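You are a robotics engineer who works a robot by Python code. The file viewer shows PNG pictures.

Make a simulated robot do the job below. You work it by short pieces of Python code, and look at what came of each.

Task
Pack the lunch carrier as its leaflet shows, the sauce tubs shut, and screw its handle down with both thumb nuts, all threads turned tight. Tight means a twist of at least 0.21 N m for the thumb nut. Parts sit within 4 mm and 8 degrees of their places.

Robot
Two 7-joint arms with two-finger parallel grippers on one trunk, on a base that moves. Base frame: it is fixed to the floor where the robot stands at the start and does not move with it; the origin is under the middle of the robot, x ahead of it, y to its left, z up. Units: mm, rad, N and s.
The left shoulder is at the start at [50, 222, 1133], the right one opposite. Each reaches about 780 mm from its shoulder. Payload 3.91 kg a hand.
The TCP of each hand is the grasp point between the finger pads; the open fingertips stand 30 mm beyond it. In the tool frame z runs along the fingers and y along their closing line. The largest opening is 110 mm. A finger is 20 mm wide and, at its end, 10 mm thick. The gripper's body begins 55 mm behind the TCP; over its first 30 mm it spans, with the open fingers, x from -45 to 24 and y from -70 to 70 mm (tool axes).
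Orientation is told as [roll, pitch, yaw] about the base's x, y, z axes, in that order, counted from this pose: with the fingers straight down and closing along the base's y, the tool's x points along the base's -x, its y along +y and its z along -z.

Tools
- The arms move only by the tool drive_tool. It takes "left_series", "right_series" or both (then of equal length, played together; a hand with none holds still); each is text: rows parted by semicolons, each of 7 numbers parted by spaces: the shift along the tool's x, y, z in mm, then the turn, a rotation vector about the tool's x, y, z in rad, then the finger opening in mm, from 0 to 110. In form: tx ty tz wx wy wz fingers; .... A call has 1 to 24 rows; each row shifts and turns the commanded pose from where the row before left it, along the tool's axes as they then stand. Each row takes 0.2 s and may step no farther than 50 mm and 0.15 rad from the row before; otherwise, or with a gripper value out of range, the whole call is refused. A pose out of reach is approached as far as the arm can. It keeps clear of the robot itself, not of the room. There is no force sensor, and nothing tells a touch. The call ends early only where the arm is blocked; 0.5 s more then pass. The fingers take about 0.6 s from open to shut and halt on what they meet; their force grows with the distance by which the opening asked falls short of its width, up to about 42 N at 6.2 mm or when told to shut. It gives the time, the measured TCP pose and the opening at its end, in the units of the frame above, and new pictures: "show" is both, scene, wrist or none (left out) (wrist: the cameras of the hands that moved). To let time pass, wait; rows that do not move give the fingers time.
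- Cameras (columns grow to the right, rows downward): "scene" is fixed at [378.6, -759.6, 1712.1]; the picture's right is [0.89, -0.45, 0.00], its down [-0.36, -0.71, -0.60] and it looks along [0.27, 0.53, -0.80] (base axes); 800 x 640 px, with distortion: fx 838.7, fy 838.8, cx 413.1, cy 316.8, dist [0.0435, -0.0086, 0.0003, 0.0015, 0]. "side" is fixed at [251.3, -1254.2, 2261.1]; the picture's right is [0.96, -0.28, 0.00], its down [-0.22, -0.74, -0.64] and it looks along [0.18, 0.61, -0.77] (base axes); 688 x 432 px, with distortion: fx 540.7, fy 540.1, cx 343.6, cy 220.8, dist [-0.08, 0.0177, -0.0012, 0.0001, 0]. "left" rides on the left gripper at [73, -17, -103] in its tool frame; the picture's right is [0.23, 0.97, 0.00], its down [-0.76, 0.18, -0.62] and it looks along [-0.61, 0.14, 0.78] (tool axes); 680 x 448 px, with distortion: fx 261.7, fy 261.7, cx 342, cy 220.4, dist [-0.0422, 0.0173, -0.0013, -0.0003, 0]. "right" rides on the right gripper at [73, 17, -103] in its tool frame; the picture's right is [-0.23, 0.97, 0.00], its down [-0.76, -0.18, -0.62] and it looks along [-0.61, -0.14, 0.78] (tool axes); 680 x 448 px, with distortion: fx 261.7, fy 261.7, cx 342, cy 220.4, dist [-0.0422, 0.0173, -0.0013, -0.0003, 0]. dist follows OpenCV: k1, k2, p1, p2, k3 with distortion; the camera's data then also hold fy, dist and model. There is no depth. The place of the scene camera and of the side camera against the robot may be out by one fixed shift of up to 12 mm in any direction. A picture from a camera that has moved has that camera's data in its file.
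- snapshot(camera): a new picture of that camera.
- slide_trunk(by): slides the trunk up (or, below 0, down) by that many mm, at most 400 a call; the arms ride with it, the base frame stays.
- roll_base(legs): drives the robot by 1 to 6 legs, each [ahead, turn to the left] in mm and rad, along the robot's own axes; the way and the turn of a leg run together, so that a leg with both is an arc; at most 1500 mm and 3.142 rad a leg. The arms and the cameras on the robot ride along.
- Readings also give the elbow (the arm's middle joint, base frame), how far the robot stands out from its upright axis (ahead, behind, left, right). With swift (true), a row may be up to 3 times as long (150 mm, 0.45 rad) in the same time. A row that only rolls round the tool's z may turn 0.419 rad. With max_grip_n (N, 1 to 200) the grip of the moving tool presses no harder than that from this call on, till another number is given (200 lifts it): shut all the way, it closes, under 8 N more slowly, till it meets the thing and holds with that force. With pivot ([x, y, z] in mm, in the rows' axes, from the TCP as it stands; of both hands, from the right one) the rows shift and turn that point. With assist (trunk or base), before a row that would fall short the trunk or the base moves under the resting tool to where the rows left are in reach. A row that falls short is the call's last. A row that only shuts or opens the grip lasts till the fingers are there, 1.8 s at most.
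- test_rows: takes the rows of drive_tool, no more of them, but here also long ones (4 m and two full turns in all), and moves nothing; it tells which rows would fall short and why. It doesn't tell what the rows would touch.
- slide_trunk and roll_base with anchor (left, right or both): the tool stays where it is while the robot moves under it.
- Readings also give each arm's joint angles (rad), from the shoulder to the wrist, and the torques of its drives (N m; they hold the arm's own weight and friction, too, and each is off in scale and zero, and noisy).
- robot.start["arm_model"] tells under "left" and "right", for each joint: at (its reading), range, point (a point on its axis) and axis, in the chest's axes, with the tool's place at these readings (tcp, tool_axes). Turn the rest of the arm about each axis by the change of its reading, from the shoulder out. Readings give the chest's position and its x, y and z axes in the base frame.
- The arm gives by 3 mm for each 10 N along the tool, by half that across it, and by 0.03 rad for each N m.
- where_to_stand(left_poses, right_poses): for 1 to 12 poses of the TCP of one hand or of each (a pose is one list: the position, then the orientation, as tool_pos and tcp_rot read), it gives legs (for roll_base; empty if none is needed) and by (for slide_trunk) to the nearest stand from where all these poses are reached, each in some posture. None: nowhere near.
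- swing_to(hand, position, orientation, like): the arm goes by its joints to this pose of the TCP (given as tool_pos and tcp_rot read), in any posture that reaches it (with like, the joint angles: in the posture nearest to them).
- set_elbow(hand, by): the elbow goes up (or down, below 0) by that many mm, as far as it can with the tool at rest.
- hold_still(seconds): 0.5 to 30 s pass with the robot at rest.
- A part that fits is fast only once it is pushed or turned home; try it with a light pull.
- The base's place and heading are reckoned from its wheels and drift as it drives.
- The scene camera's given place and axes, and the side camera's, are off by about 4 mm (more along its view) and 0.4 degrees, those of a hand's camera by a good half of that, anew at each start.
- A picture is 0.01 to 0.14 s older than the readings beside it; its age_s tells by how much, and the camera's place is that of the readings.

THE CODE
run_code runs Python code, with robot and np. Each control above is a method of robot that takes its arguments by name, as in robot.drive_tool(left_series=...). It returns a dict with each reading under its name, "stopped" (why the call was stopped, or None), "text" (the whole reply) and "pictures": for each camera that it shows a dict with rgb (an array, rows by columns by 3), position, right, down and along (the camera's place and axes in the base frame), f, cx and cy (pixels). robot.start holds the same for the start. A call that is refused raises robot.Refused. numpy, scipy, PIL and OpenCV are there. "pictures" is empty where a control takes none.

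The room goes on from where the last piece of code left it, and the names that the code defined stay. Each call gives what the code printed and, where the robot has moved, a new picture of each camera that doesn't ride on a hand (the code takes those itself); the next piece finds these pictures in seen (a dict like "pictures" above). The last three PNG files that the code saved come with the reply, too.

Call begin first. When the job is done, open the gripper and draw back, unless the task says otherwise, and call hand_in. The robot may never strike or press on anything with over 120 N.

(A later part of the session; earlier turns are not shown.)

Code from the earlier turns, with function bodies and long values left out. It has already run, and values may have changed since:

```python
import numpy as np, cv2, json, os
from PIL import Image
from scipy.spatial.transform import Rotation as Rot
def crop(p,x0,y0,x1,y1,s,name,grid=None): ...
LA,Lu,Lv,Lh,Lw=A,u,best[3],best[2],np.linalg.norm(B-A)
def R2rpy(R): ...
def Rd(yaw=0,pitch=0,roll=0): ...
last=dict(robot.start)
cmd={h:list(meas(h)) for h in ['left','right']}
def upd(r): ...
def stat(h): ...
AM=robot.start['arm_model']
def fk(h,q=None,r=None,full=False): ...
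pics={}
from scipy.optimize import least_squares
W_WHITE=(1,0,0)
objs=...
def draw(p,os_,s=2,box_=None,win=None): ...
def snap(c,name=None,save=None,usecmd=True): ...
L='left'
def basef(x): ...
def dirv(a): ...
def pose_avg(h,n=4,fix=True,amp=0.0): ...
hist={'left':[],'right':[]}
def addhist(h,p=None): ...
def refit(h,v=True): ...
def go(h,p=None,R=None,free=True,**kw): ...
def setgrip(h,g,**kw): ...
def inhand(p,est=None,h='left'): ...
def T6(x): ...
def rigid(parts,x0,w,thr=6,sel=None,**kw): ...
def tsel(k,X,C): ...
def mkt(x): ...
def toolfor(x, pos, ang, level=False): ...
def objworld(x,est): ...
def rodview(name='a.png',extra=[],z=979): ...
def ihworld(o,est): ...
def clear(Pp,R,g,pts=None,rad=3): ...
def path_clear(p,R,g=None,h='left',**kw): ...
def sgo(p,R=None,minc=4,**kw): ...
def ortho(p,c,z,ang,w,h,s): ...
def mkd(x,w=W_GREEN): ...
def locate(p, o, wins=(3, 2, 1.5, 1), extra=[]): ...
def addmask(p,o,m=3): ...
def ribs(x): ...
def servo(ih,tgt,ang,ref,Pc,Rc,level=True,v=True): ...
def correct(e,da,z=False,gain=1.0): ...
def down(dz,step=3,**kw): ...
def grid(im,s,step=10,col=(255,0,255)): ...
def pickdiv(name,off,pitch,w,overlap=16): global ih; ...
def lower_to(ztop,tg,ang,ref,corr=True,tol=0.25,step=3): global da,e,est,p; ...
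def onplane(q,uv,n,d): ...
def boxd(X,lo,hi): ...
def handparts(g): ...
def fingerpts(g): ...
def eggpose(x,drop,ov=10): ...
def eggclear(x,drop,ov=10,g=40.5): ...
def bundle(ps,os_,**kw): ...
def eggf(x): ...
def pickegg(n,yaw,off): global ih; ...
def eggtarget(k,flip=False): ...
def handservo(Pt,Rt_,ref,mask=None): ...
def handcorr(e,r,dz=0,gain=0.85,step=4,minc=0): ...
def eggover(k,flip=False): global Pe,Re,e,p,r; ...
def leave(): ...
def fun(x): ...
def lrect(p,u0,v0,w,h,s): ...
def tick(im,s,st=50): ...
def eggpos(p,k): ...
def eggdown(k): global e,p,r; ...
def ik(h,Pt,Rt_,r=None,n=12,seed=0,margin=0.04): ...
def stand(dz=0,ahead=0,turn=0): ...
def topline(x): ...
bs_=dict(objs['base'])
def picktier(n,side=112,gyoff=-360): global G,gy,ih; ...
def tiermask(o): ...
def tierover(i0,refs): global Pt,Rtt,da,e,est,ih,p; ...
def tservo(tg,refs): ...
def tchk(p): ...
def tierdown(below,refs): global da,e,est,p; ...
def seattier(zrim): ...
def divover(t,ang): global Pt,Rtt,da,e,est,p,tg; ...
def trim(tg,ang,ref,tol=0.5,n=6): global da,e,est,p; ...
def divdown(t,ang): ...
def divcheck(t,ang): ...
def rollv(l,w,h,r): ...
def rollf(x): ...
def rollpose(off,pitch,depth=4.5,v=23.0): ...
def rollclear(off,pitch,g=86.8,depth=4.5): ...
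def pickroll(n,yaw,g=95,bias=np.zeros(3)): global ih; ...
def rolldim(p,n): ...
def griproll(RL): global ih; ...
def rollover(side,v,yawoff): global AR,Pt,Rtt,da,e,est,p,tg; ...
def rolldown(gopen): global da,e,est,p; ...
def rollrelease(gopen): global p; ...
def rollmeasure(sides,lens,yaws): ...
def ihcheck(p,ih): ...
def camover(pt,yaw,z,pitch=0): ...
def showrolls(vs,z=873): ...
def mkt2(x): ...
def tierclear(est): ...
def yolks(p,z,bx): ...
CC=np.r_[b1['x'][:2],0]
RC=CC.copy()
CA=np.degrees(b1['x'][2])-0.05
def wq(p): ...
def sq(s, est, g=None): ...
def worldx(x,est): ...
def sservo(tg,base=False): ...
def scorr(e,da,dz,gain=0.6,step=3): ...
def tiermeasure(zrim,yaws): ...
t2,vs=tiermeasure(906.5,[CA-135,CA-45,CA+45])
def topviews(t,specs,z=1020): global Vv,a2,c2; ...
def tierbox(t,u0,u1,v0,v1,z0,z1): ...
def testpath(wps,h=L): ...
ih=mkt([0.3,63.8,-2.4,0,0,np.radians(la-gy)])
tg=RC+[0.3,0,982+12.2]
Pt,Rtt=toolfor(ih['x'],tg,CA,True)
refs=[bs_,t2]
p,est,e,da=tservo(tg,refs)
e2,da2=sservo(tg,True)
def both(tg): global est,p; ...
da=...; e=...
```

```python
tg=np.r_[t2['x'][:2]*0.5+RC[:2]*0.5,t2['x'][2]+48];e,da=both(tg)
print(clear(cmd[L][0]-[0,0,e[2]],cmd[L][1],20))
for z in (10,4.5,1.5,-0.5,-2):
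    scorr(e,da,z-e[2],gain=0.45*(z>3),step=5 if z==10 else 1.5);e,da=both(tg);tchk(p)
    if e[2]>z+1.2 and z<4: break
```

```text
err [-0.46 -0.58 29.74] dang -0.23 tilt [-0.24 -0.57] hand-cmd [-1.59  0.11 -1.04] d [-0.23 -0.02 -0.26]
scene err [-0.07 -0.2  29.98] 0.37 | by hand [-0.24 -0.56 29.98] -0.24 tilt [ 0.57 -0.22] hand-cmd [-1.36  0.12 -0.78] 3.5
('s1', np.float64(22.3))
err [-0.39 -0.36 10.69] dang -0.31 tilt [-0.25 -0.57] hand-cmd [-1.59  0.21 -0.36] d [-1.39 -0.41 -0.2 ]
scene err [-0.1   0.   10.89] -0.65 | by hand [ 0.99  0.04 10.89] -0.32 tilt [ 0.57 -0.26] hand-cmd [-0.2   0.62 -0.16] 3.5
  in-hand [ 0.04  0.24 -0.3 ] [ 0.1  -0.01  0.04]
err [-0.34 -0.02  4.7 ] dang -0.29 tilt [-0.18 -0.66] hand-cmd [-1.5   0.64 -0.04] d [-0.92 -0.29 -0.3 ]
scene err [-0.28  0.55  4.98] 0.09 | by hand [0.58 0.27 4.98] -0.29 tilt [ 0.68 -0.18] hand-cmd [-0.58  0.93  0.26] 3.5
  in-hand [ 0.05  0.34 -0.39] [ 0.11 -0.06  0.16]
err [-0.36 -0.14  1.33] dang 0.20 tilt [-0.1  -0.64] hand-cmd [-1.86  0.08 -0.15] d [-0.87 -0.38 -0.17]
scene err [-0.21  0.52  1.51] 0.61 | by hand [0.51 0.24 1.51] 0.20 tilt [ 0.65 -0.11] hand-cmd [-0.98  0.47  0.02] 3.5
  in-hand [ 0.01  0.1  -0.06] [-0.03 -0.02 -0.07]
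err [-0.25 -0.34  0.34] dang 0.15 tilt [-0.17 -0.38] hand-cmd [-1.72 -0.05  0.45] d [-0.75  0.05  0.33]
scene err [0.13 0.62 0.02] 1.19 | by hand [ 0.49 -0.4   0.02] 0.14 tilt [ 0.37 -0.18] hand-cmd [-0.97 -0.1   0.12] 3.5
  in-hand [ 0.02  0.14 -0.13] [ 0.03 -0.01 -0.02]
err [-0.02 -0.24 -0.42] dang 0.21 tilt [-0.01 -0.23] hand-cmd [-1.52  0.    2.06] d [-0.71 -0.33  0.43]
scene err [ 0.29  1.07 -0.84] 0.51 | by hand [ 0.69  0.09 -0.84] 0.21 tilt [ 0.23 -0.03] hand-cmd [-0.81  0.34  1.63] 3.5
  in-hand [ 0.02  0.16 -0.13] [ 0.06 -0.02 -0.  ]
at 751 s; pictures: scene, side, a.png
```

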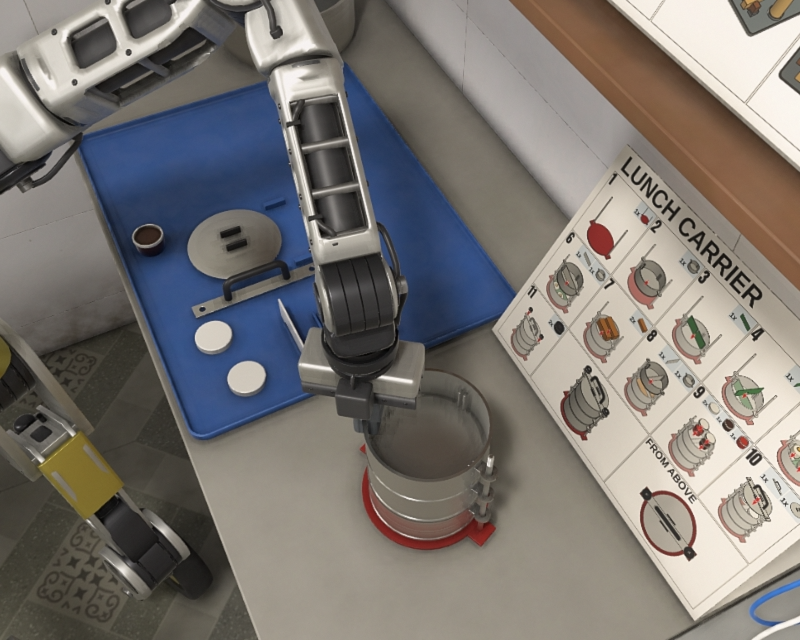

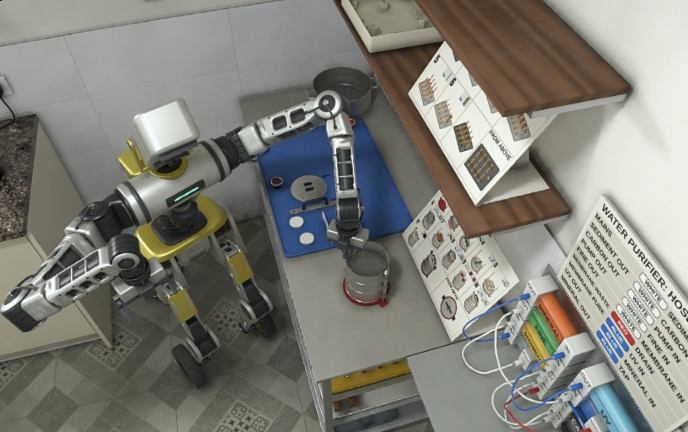

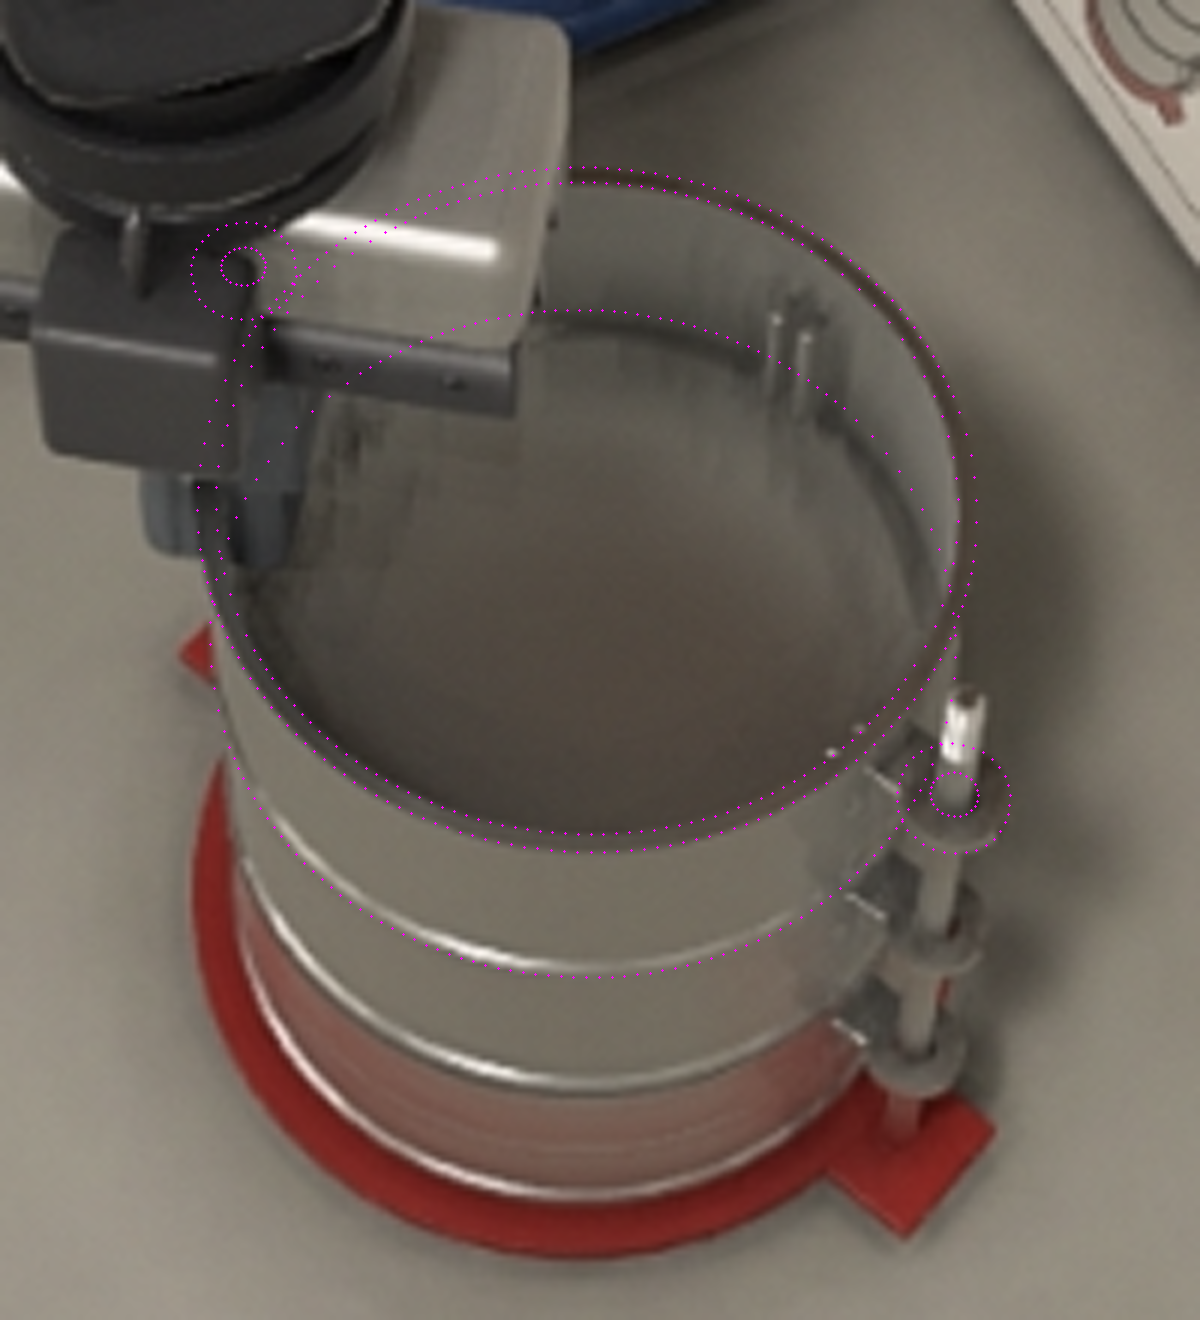

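```python
go(L,cmd[L][0]+[0,0,1.8],free=False,quiet=True)
setgrip(L,20)
go(L,cmd[L][0]+[0,0,45],step=10,quiet=True)
p=snap(L);o=mkt([CC[0],CC[1],954.5,0,0,np.radians(CA)]);o['fix']=[3,4];bundle([p],[o],wins=(3,2,1.5),poses=False);print(o['x'][:3]-CC)
assert abs(o['x'][2]-954.5)<3
sgo(cmd[L][0]+[0,0,20],quiet=True)
t3,vs=tiermeasure(954.5,[CA-135,CA-45,CA+45]);print(last['left_joint angles'],last['left_elbow'])
print(objs['w1']['x'])
```

```text
gap 19.6 
n 346 median |r| 0.181 inl 0.87
[  1.85  -0.38 954.25]
n 1153 median |r| 0.2 inl 0.83
[  0.93  -0.2  954.15] [ 0.02 -0.02  0.81] [array([-0.1, -0.1,  0.3]), array([-1. ,  0.2, -0.2]), array([-0.8,  0.3, -0. ])]
[-0.855, 2.391, 0.511, 1.538, 2.143, -1.14, 1.129] [554.3, -129.1, 1306.7]
[ 529.94 -141.66  808.    840.58    1.56  120.77    2.75]
at 764 s; pictures: scene, side, a.png
```

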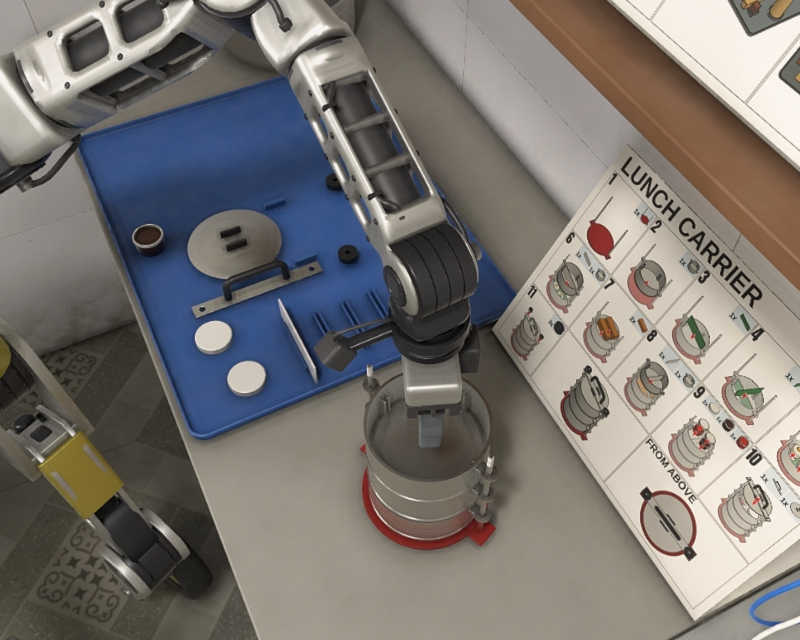

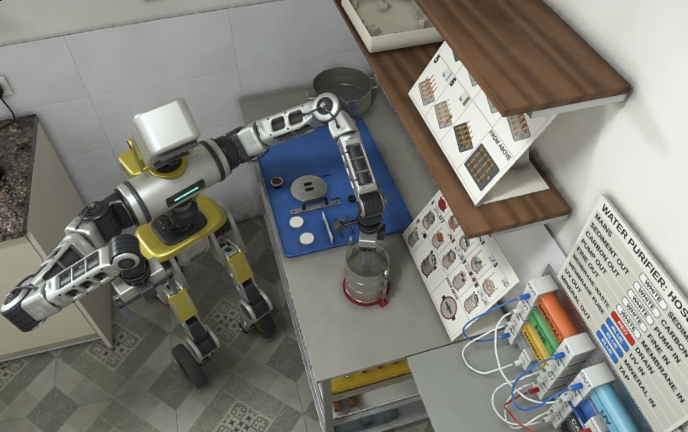

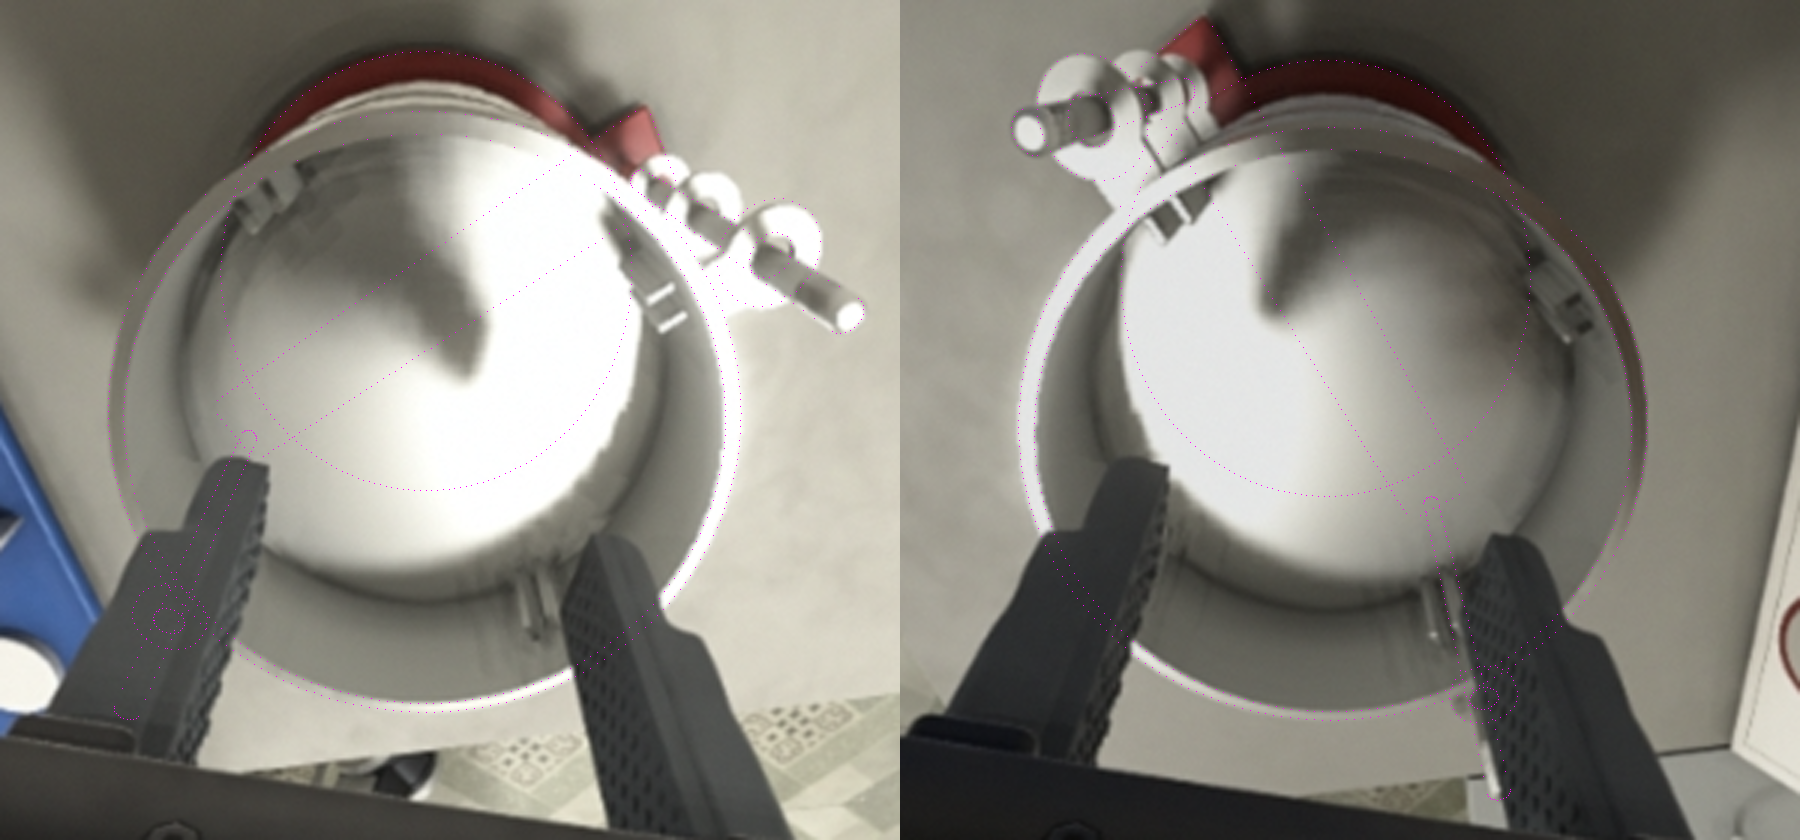

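```python
sgo(CC+[0,0,1040],quiet=True,g=16)
go(L,[650,-100,1020],Rd(-90));print(last['left_elbow'])
def ikq(Pt,Rt_,q0,h=L,w=2):
    rg=np.array(AM[h]['range']);q0=np.array(q0,float)
    def fun(q):
        Pq,Rq=fk(h,q);return np.r_[Pq-Pt,200*Rot.from_matrix(Rq@Rt_.T).as_rotvec(),w*(q-q0)]
    s=least_squares(fun,q0,bounds=(rg[:,0]+.03,rg[:,1]-.03));return s.x,np.linalg.norm(s.fun[:6])
q0=np.array(last['left_joint angles']);q1,er=ikq(cmd[L][0],cmd[L][1],[1.5,1.15,-1.55,1.9,1.55,-1.2,0]);print(q1,er)
for t_ in np.linspace(0,1,6):
    Pq,Rq=fk(L,q0+(q1-q0)*t_);print(Pq,np.degrees(R2rpy(Rq)))
```

```text
left t=767 pos [ 648.8  -98.5 1022. ] rpy [  0.     0.52 -90.13] gap 16.1 err [-1.2  1.5  2. ] rerr [ 0.52 -0.   -0.13] q [-0.76  1.15  1.16  1.99  1.41 -2.02 -0.41] 
[526.8, 135.8, 1093.7]
[ 1.5   1.96 -1.41  1.98  1.63 -1.65 -0.39] 0.01835778415074257
[ 648.46  -99.64 1022.8 ] [ -0.03   0.57 -90.23]
[ 627.04 -184.38 1027.93] [   0.79   -1.12 -104.14]
[ 619.82 -217.26 1046.62] [   4.44    2.12 -110.97]
[ 633.86 -201.67 1061.48] [   7.34    5.93 -108.98]
[ 652.48 -151.81 1058.23] [   6.86    5.67 -100.46]
[ 649.96  -99.98 1020.1 ] [  0.     0.02 -89.99]
at 767 s; pictures: scene, side
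```

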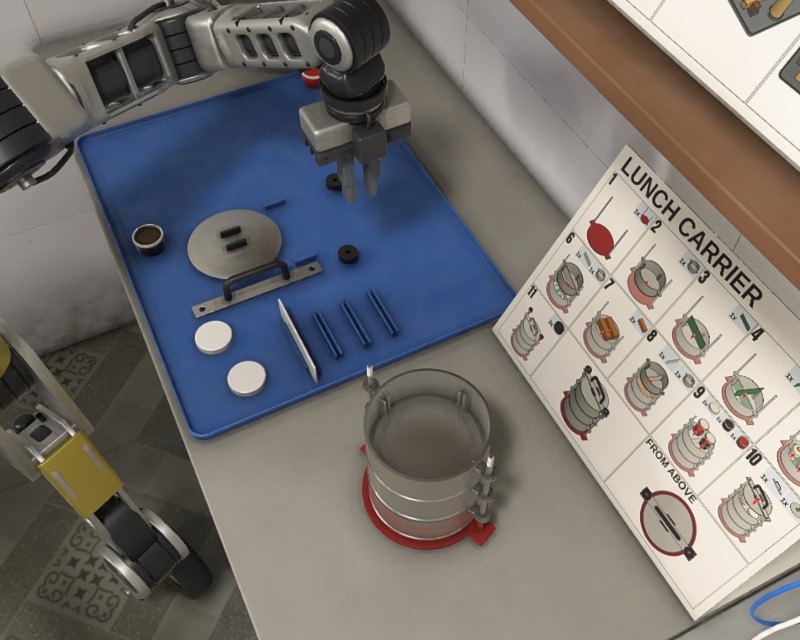

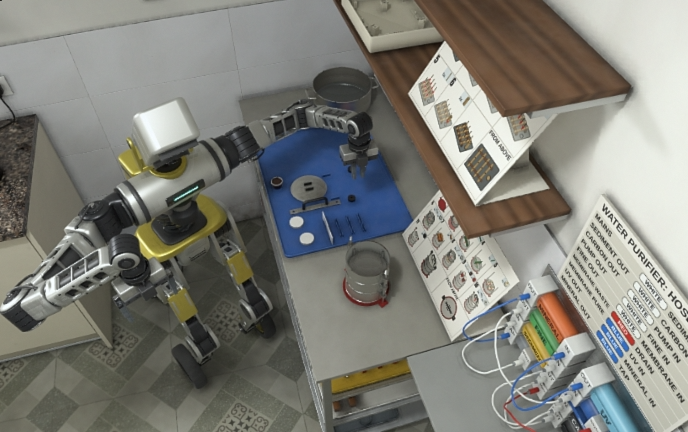

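```python
def swing(Pt,Rt_,like,h=L):
    r_=upd(robot.swing_to(hand=h,position=[float(a) for a in Pt],orientation=[float(a) for a in R2rpy(Rt_)],like=[float(a) for a in like]))
    cmd[h]=[np.array(Pt,float),Rt_];hist[h].clear();addhist(h);stat(h);print(r_['stopped'],last[h+'_elbow'])
swing([650,-100,1020],Rd(-90),q1)
```

```text
left t=771 pos [ 651.5  -99.6 1020.2] rpy [  0.23   0.17 -90.07] gap 16.1 err [1.5 0.4 0.2] rerr [ 0.17 -0.23 -0.07] q [ 1.4   1.96 -1.32  1.98  1.66 -1.62 -0.39] 
None [523.3, 156.0, 1194.5]
at 771 s; pictures: scene, side
```

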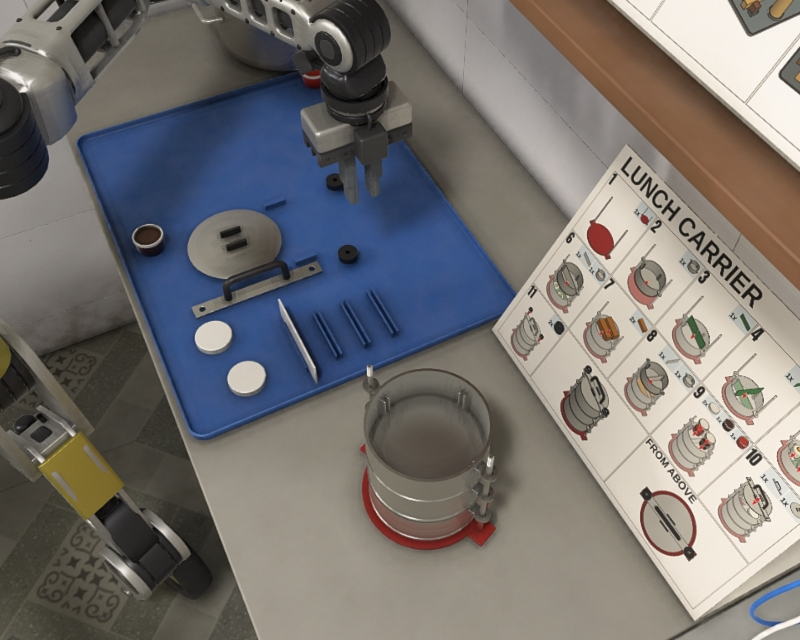

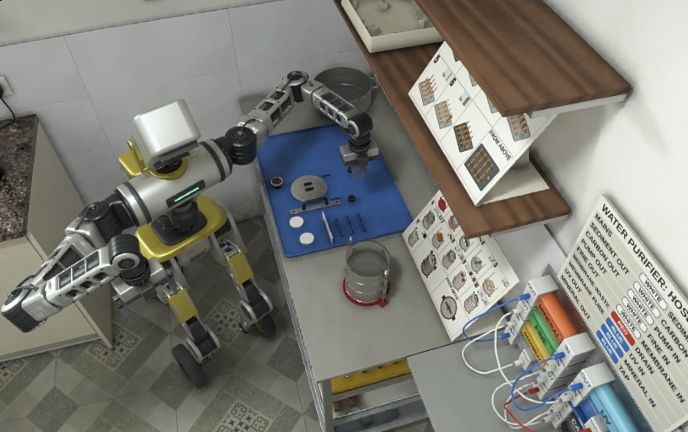

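```python
go(L,[600,-120,960],Rd(-90,3),quiet=True)
go(L,[560,-135,920],Rd(-90,6),quiet=True)
pickdiv('w1',2,6,W_WHITE);print(last['left_finger_gap'],last['left_joint angles'])
```

```text
n 51 median |r| 0.068 inl 1.0
seen shift [ 0.2  -0.59  0.    0.    0.    0.    0.  ]
gap 1.4 
n 121 median |r| 0.107 inl 0.99
[ -0.4    0.14 -14.38] [ -0.53   0.   -14.13] [ 0.13 -6.05 -0.03]
1.4 [1.339, 1.902, -1.475, 2.433, 1.491, -1.532, -0.325]
at 780 s; pictures: scene, side, c.png
```

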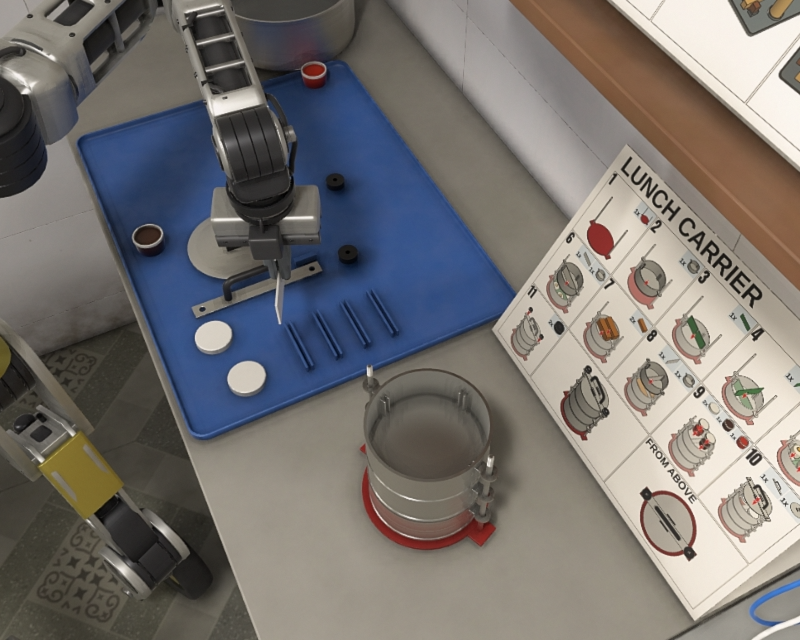

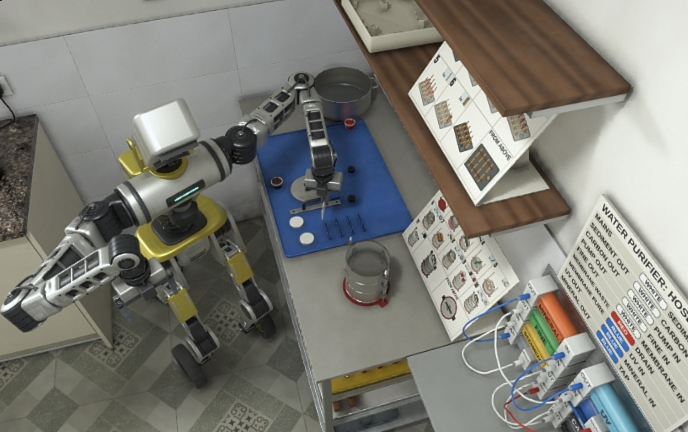

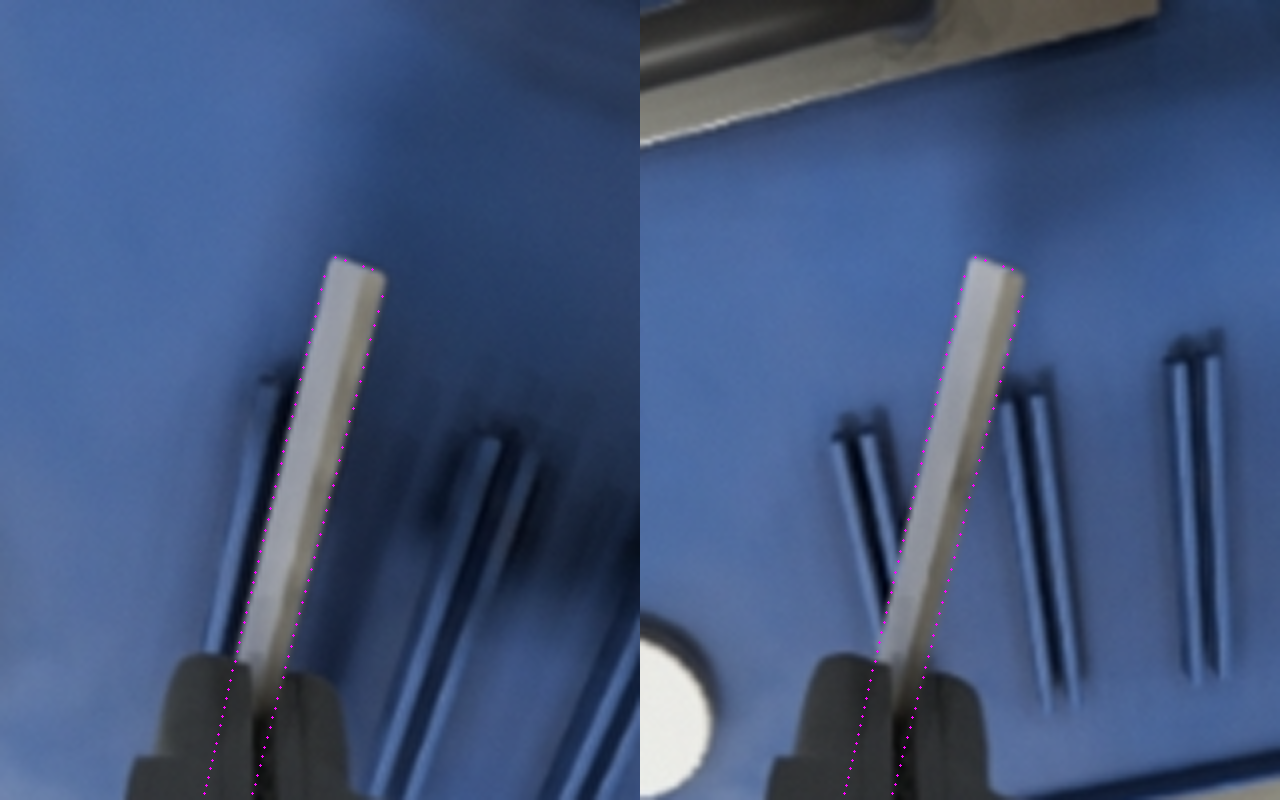

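```python
A3=np.degrees(t3['x'][5])-90
go(L,[600,-150,1000],free=False,quiet=True)
divover(t3,A3);print(last['left_joint angles'])
```

```text
err world [ 0.   -0.48 20.3 ] along/across 0.18537723371532674 0.4422748556590771 dang -0.03 tilt [-0.14 -0.06] hand-cmd [-0.03 -0.49  0.29]
err world [-0.67  0.56  2.73] along/across 0.40038045519853444 -0.7740432860884167 dang 0.03 tilt [-0.09 -0.06] hand-cmd [-0.69  0.16  0.03]
   top z 980.18 wanted 980.4502553719843
err world [-0.3   0.15 -1.4 ] along/across 0.22102817021615412 -0.2600041635312209 dang 0.01 tilt [-0.1  -0.04] hand-cmd [-0.86  0.21 -0.37]
   top z 976.05 wanted 976.4502553719843
[1.375, 0.963, -1.285, 1.564, 1.368, -1.752, -1.033]
at 787 s; pictures: scene, side, a.png
```

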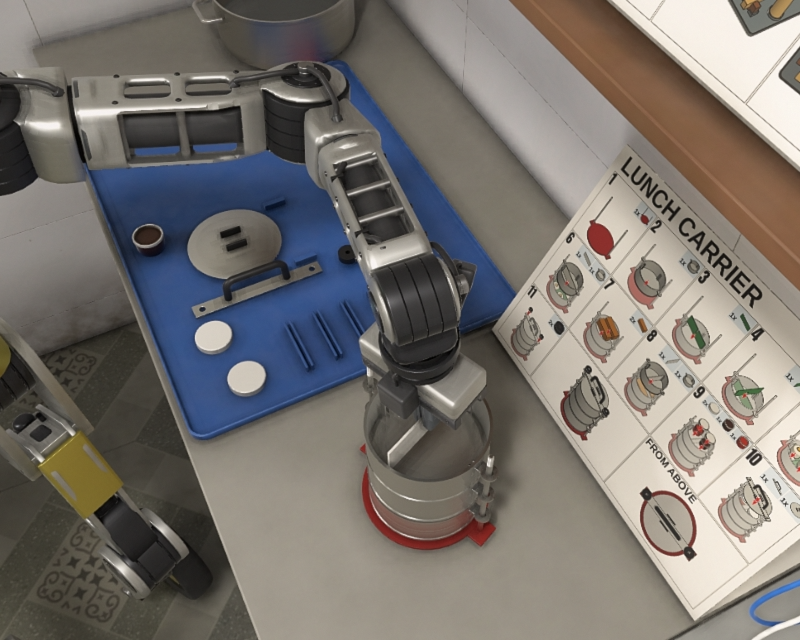

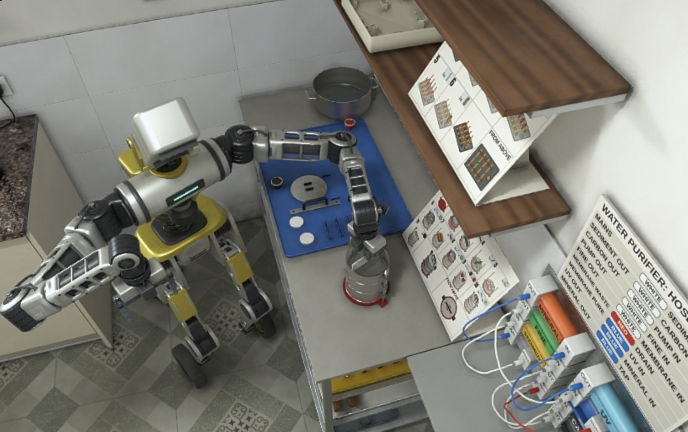

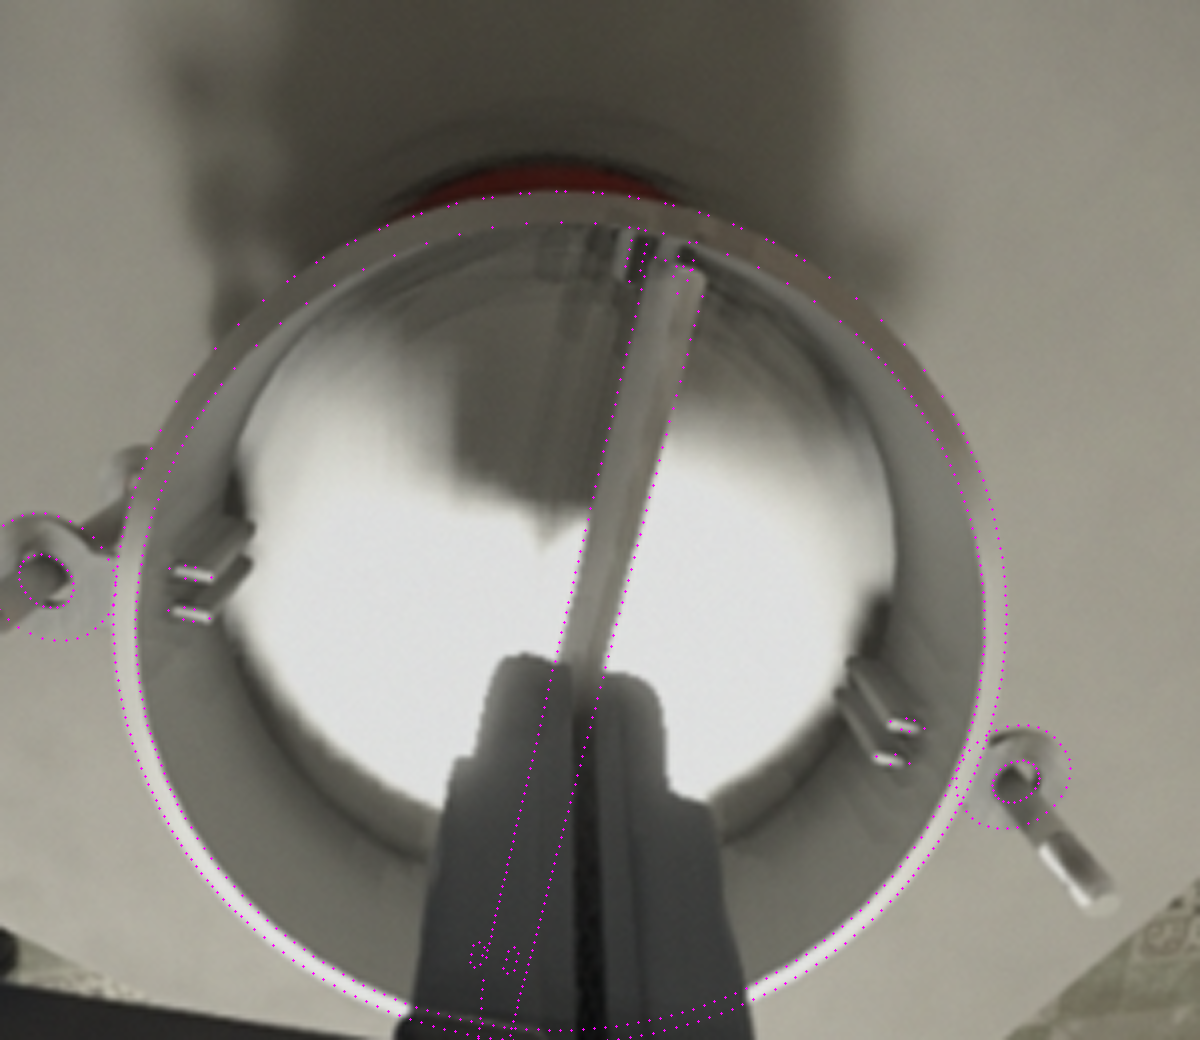

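```python
divdown(t3,A3)
```

```text
err world [ 0.1  -0.16 -7.29] along/across -0.026437223048282953 0.18511256794541137 dang 0.01 tilt [-0.1  -0.09] hand-cmd [-0.46 -0.12  0.33]
   top z 970.16 wanted 969.4502553719843
err world [  0.08  -0.02 -30.8 ] along/across -0.066675959770204 0.04741024307540593 dang 0.03 tilt [-0.13 -0.11] hand-cmd [-0.49  0.02 -0.16]
   top z 946.66 wanted 947.1502553719844
err world [  0.02  -0.07 -33.55] along/across 0.010711101731541559 0.06968819884447922 dang 0.00 tilt [0.04 0.06] hand-cmd [-0.51  0.01  1.79]
   top z 943.9 wanted 941.9502553719843
at 790 s; pictures: scene, side, a.png
```

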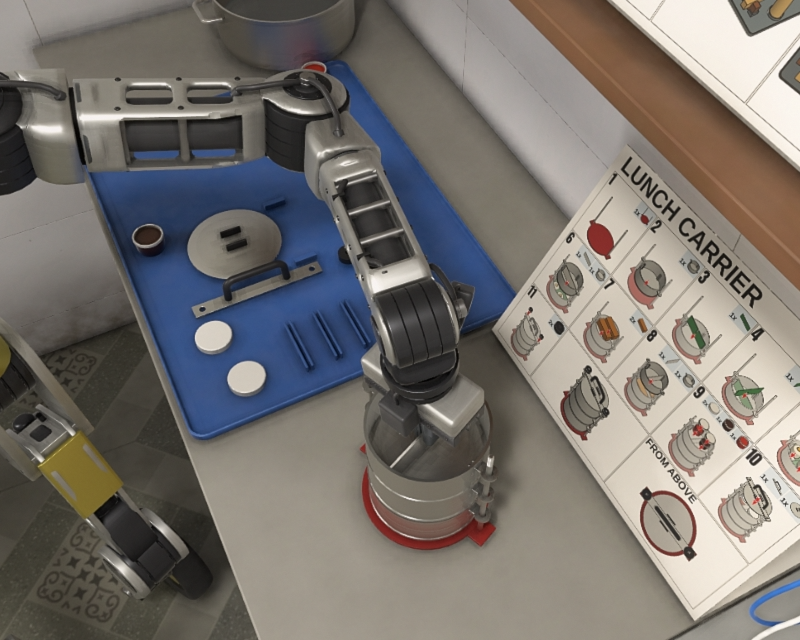

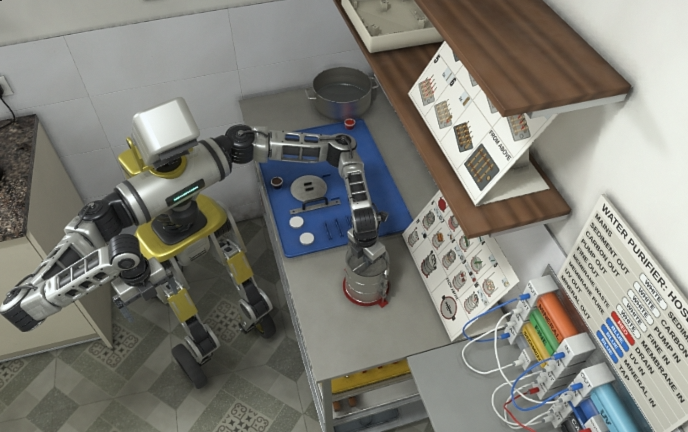

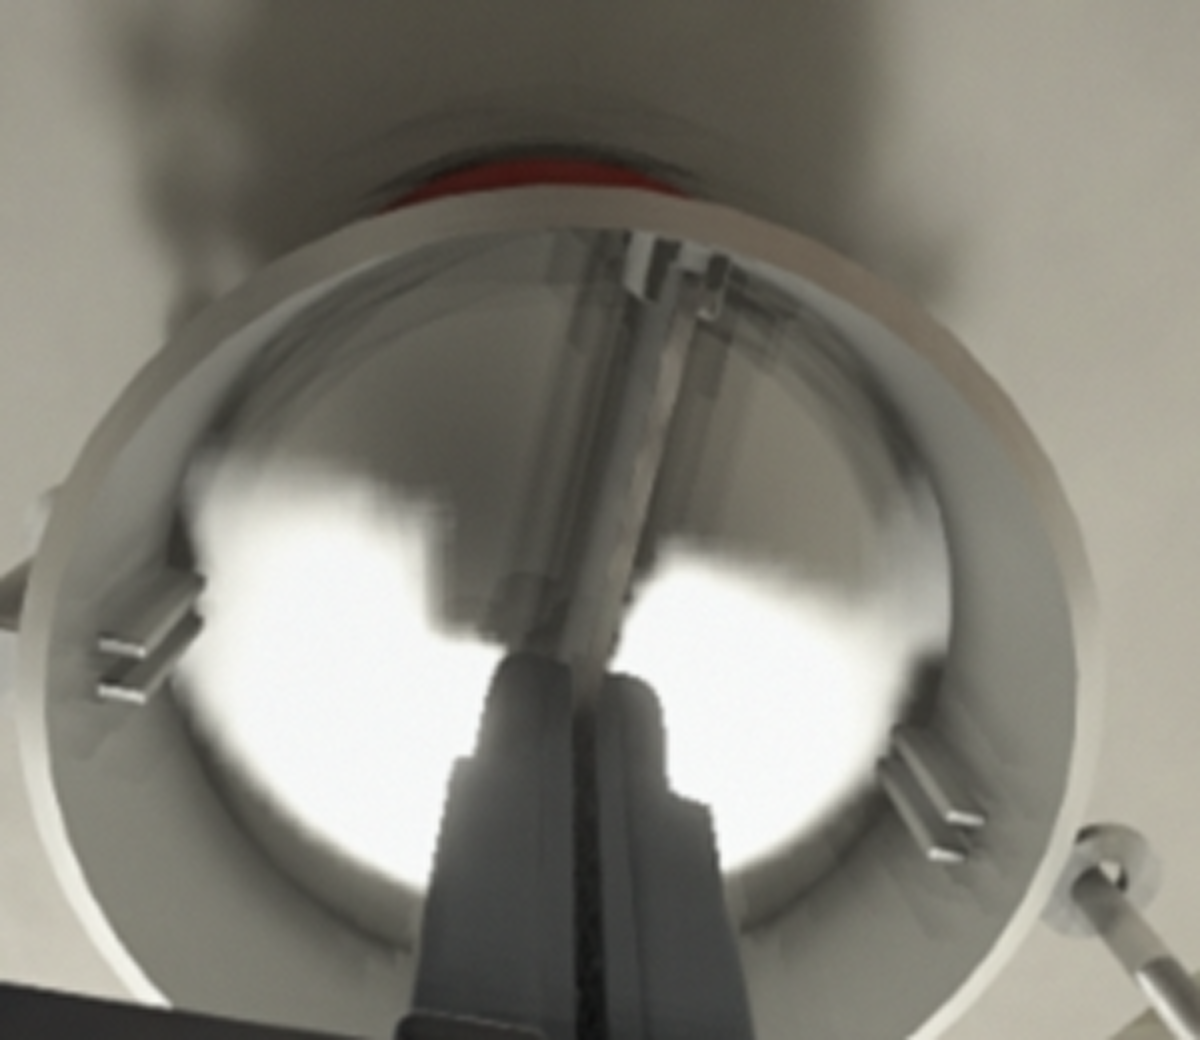

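```python
divcheck(t3,A3)
print([k for k in pics.keys()]); print({k:v['x'] for k,v in objs.items() if 'tub' in k or 'cap' in k or 'nut' in k or k in('lid','bar')})
```

```text
gap 13.1 
n 939 median |r| 0.233 inl 0.85
tier [  1.4    0.46 954.11] div 1.4416723572334356 0.15030933788505255 -9.844871079905374 [ 0.28 -0.01]
['b0', 'lf1', 'lf2', 'lf3', 'lf4', 's1', 's2', 's3', 'c0', 'c1', 'c2', 'c3', 'c4', 'c5', 'c6', 'c7', 'c8', 'c9', 'c10', 'c11', 'c12', 'c13', 'c14', 'c15', 'c16', 'c17', 'c18', 't0', 't1', 't2', 't3', 't4', 't5', 't6', 'b1', 'h1', 'b2', 'h2', 'b3', 'h3', 'b4', 'h4', 'b5', 'h5', 'b6', 'h6', 'g0', 'g1', 'g2', 'g3', 'g4', 'g5', 'g6', 'hang', 'hang_s', 'hang_d']
{'cap1': array([ 453.09, -158.03,  808.  ,  813.64,   23.95]), 'cap2': array([437.13, -78.17, 808.  , 813.76,  23.97]), 'nut2': array([650.73, -31.44, 809.45, 819.75,  13.84]), 'nut1': array([693.55, 108.52, 809.45, 819.8 ,  13.81]), 'lid': array([517.51,  64.24, 811.33,  66.26]), 'bar': array([517.58, -27.43,  -0.01, 809.21, 182.7 ,  20.53,  79.  ,   4.03])}
at 797 s; pictures: scene, side, a.png
```

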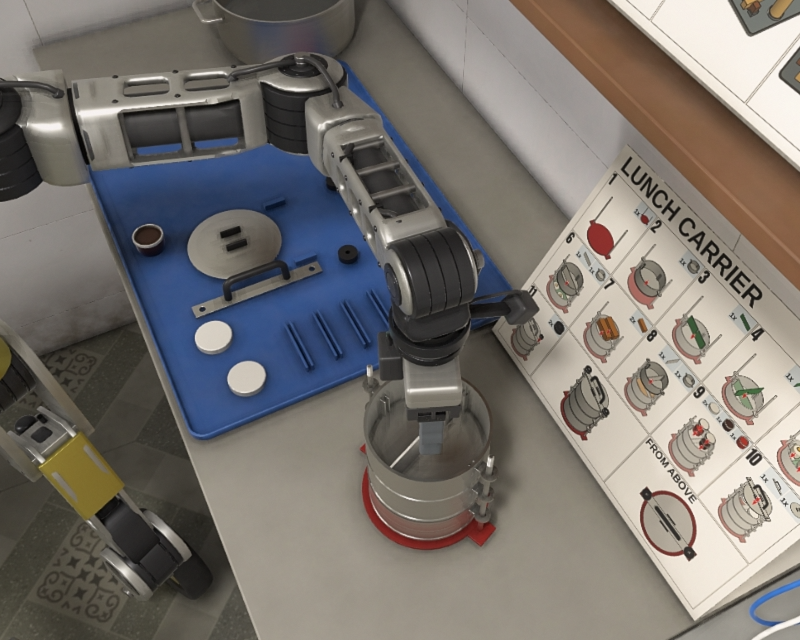

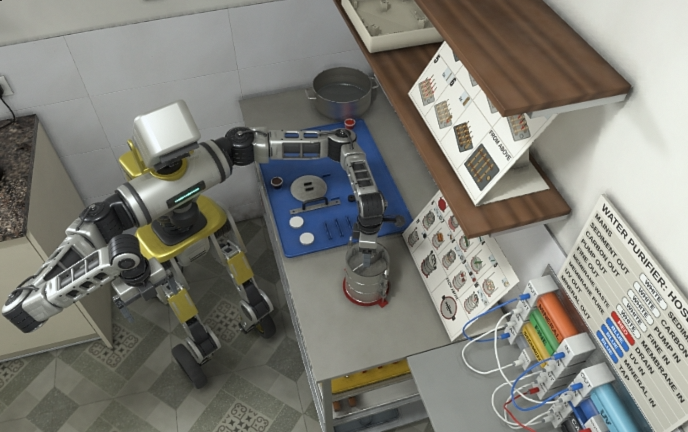

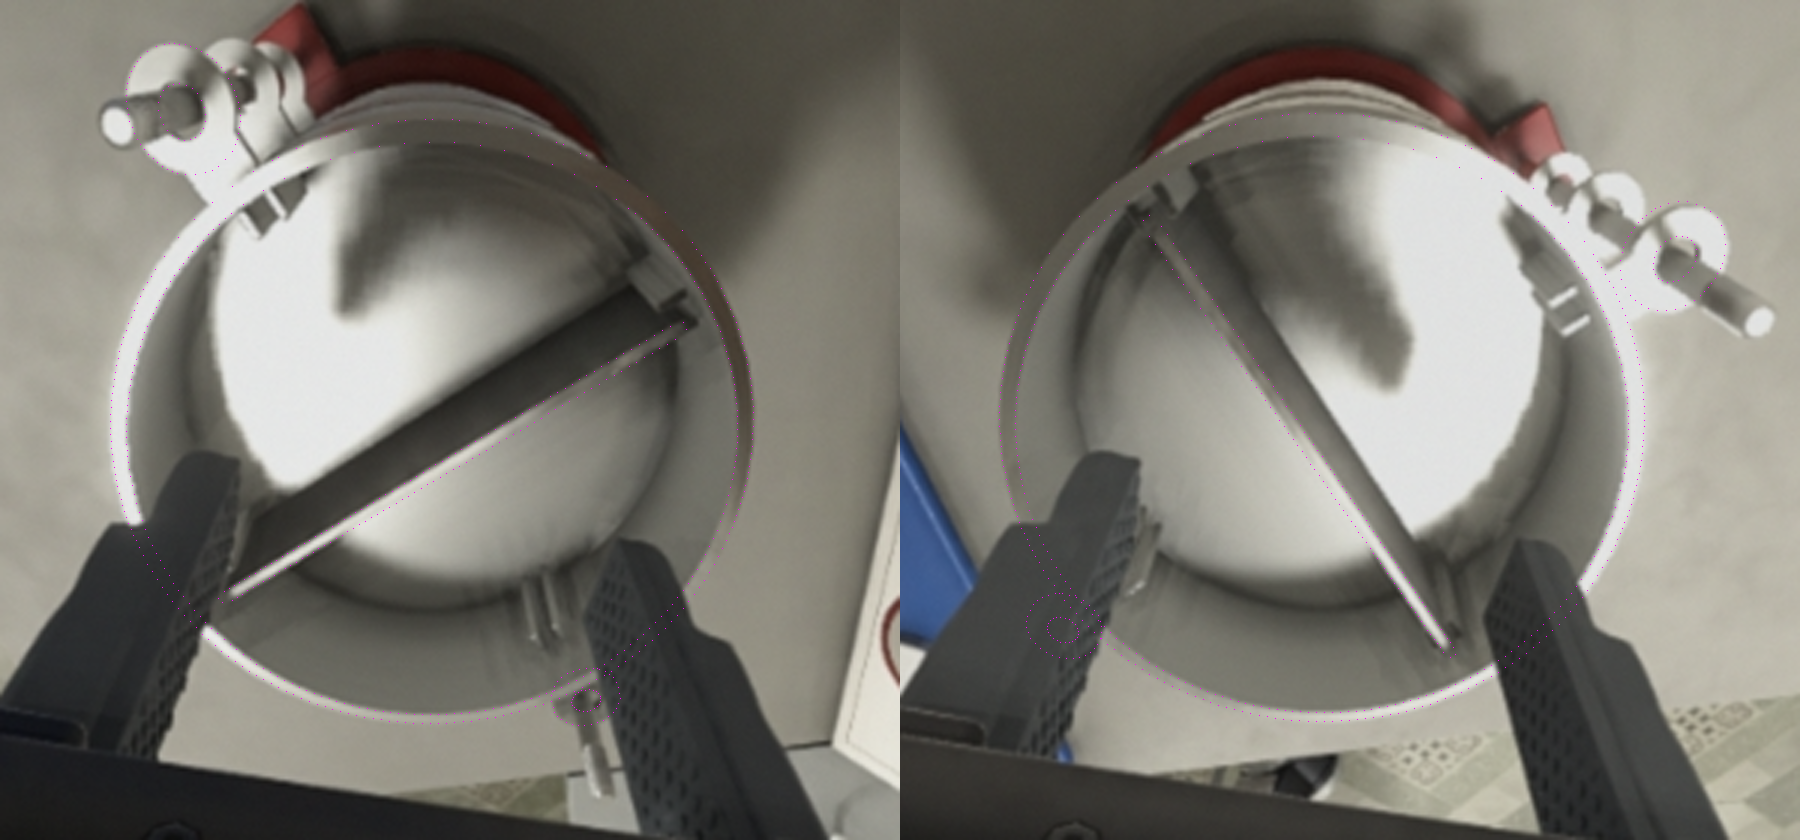

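```python
print(Lw,Lh)
ims=[]
for n in ('lf1','lf2','lf3','lf4'):
    ims.append(lrect(pics[n],0,0,Lw,Lh,900/Lw))
Image.fromarray(np.vstack([np.hstack(ims[:2]),np.hstack(ims[2:])])).save('a.png')
```

```text
422.5475250887651 302.0
at 797 s; pictures: a.png
```

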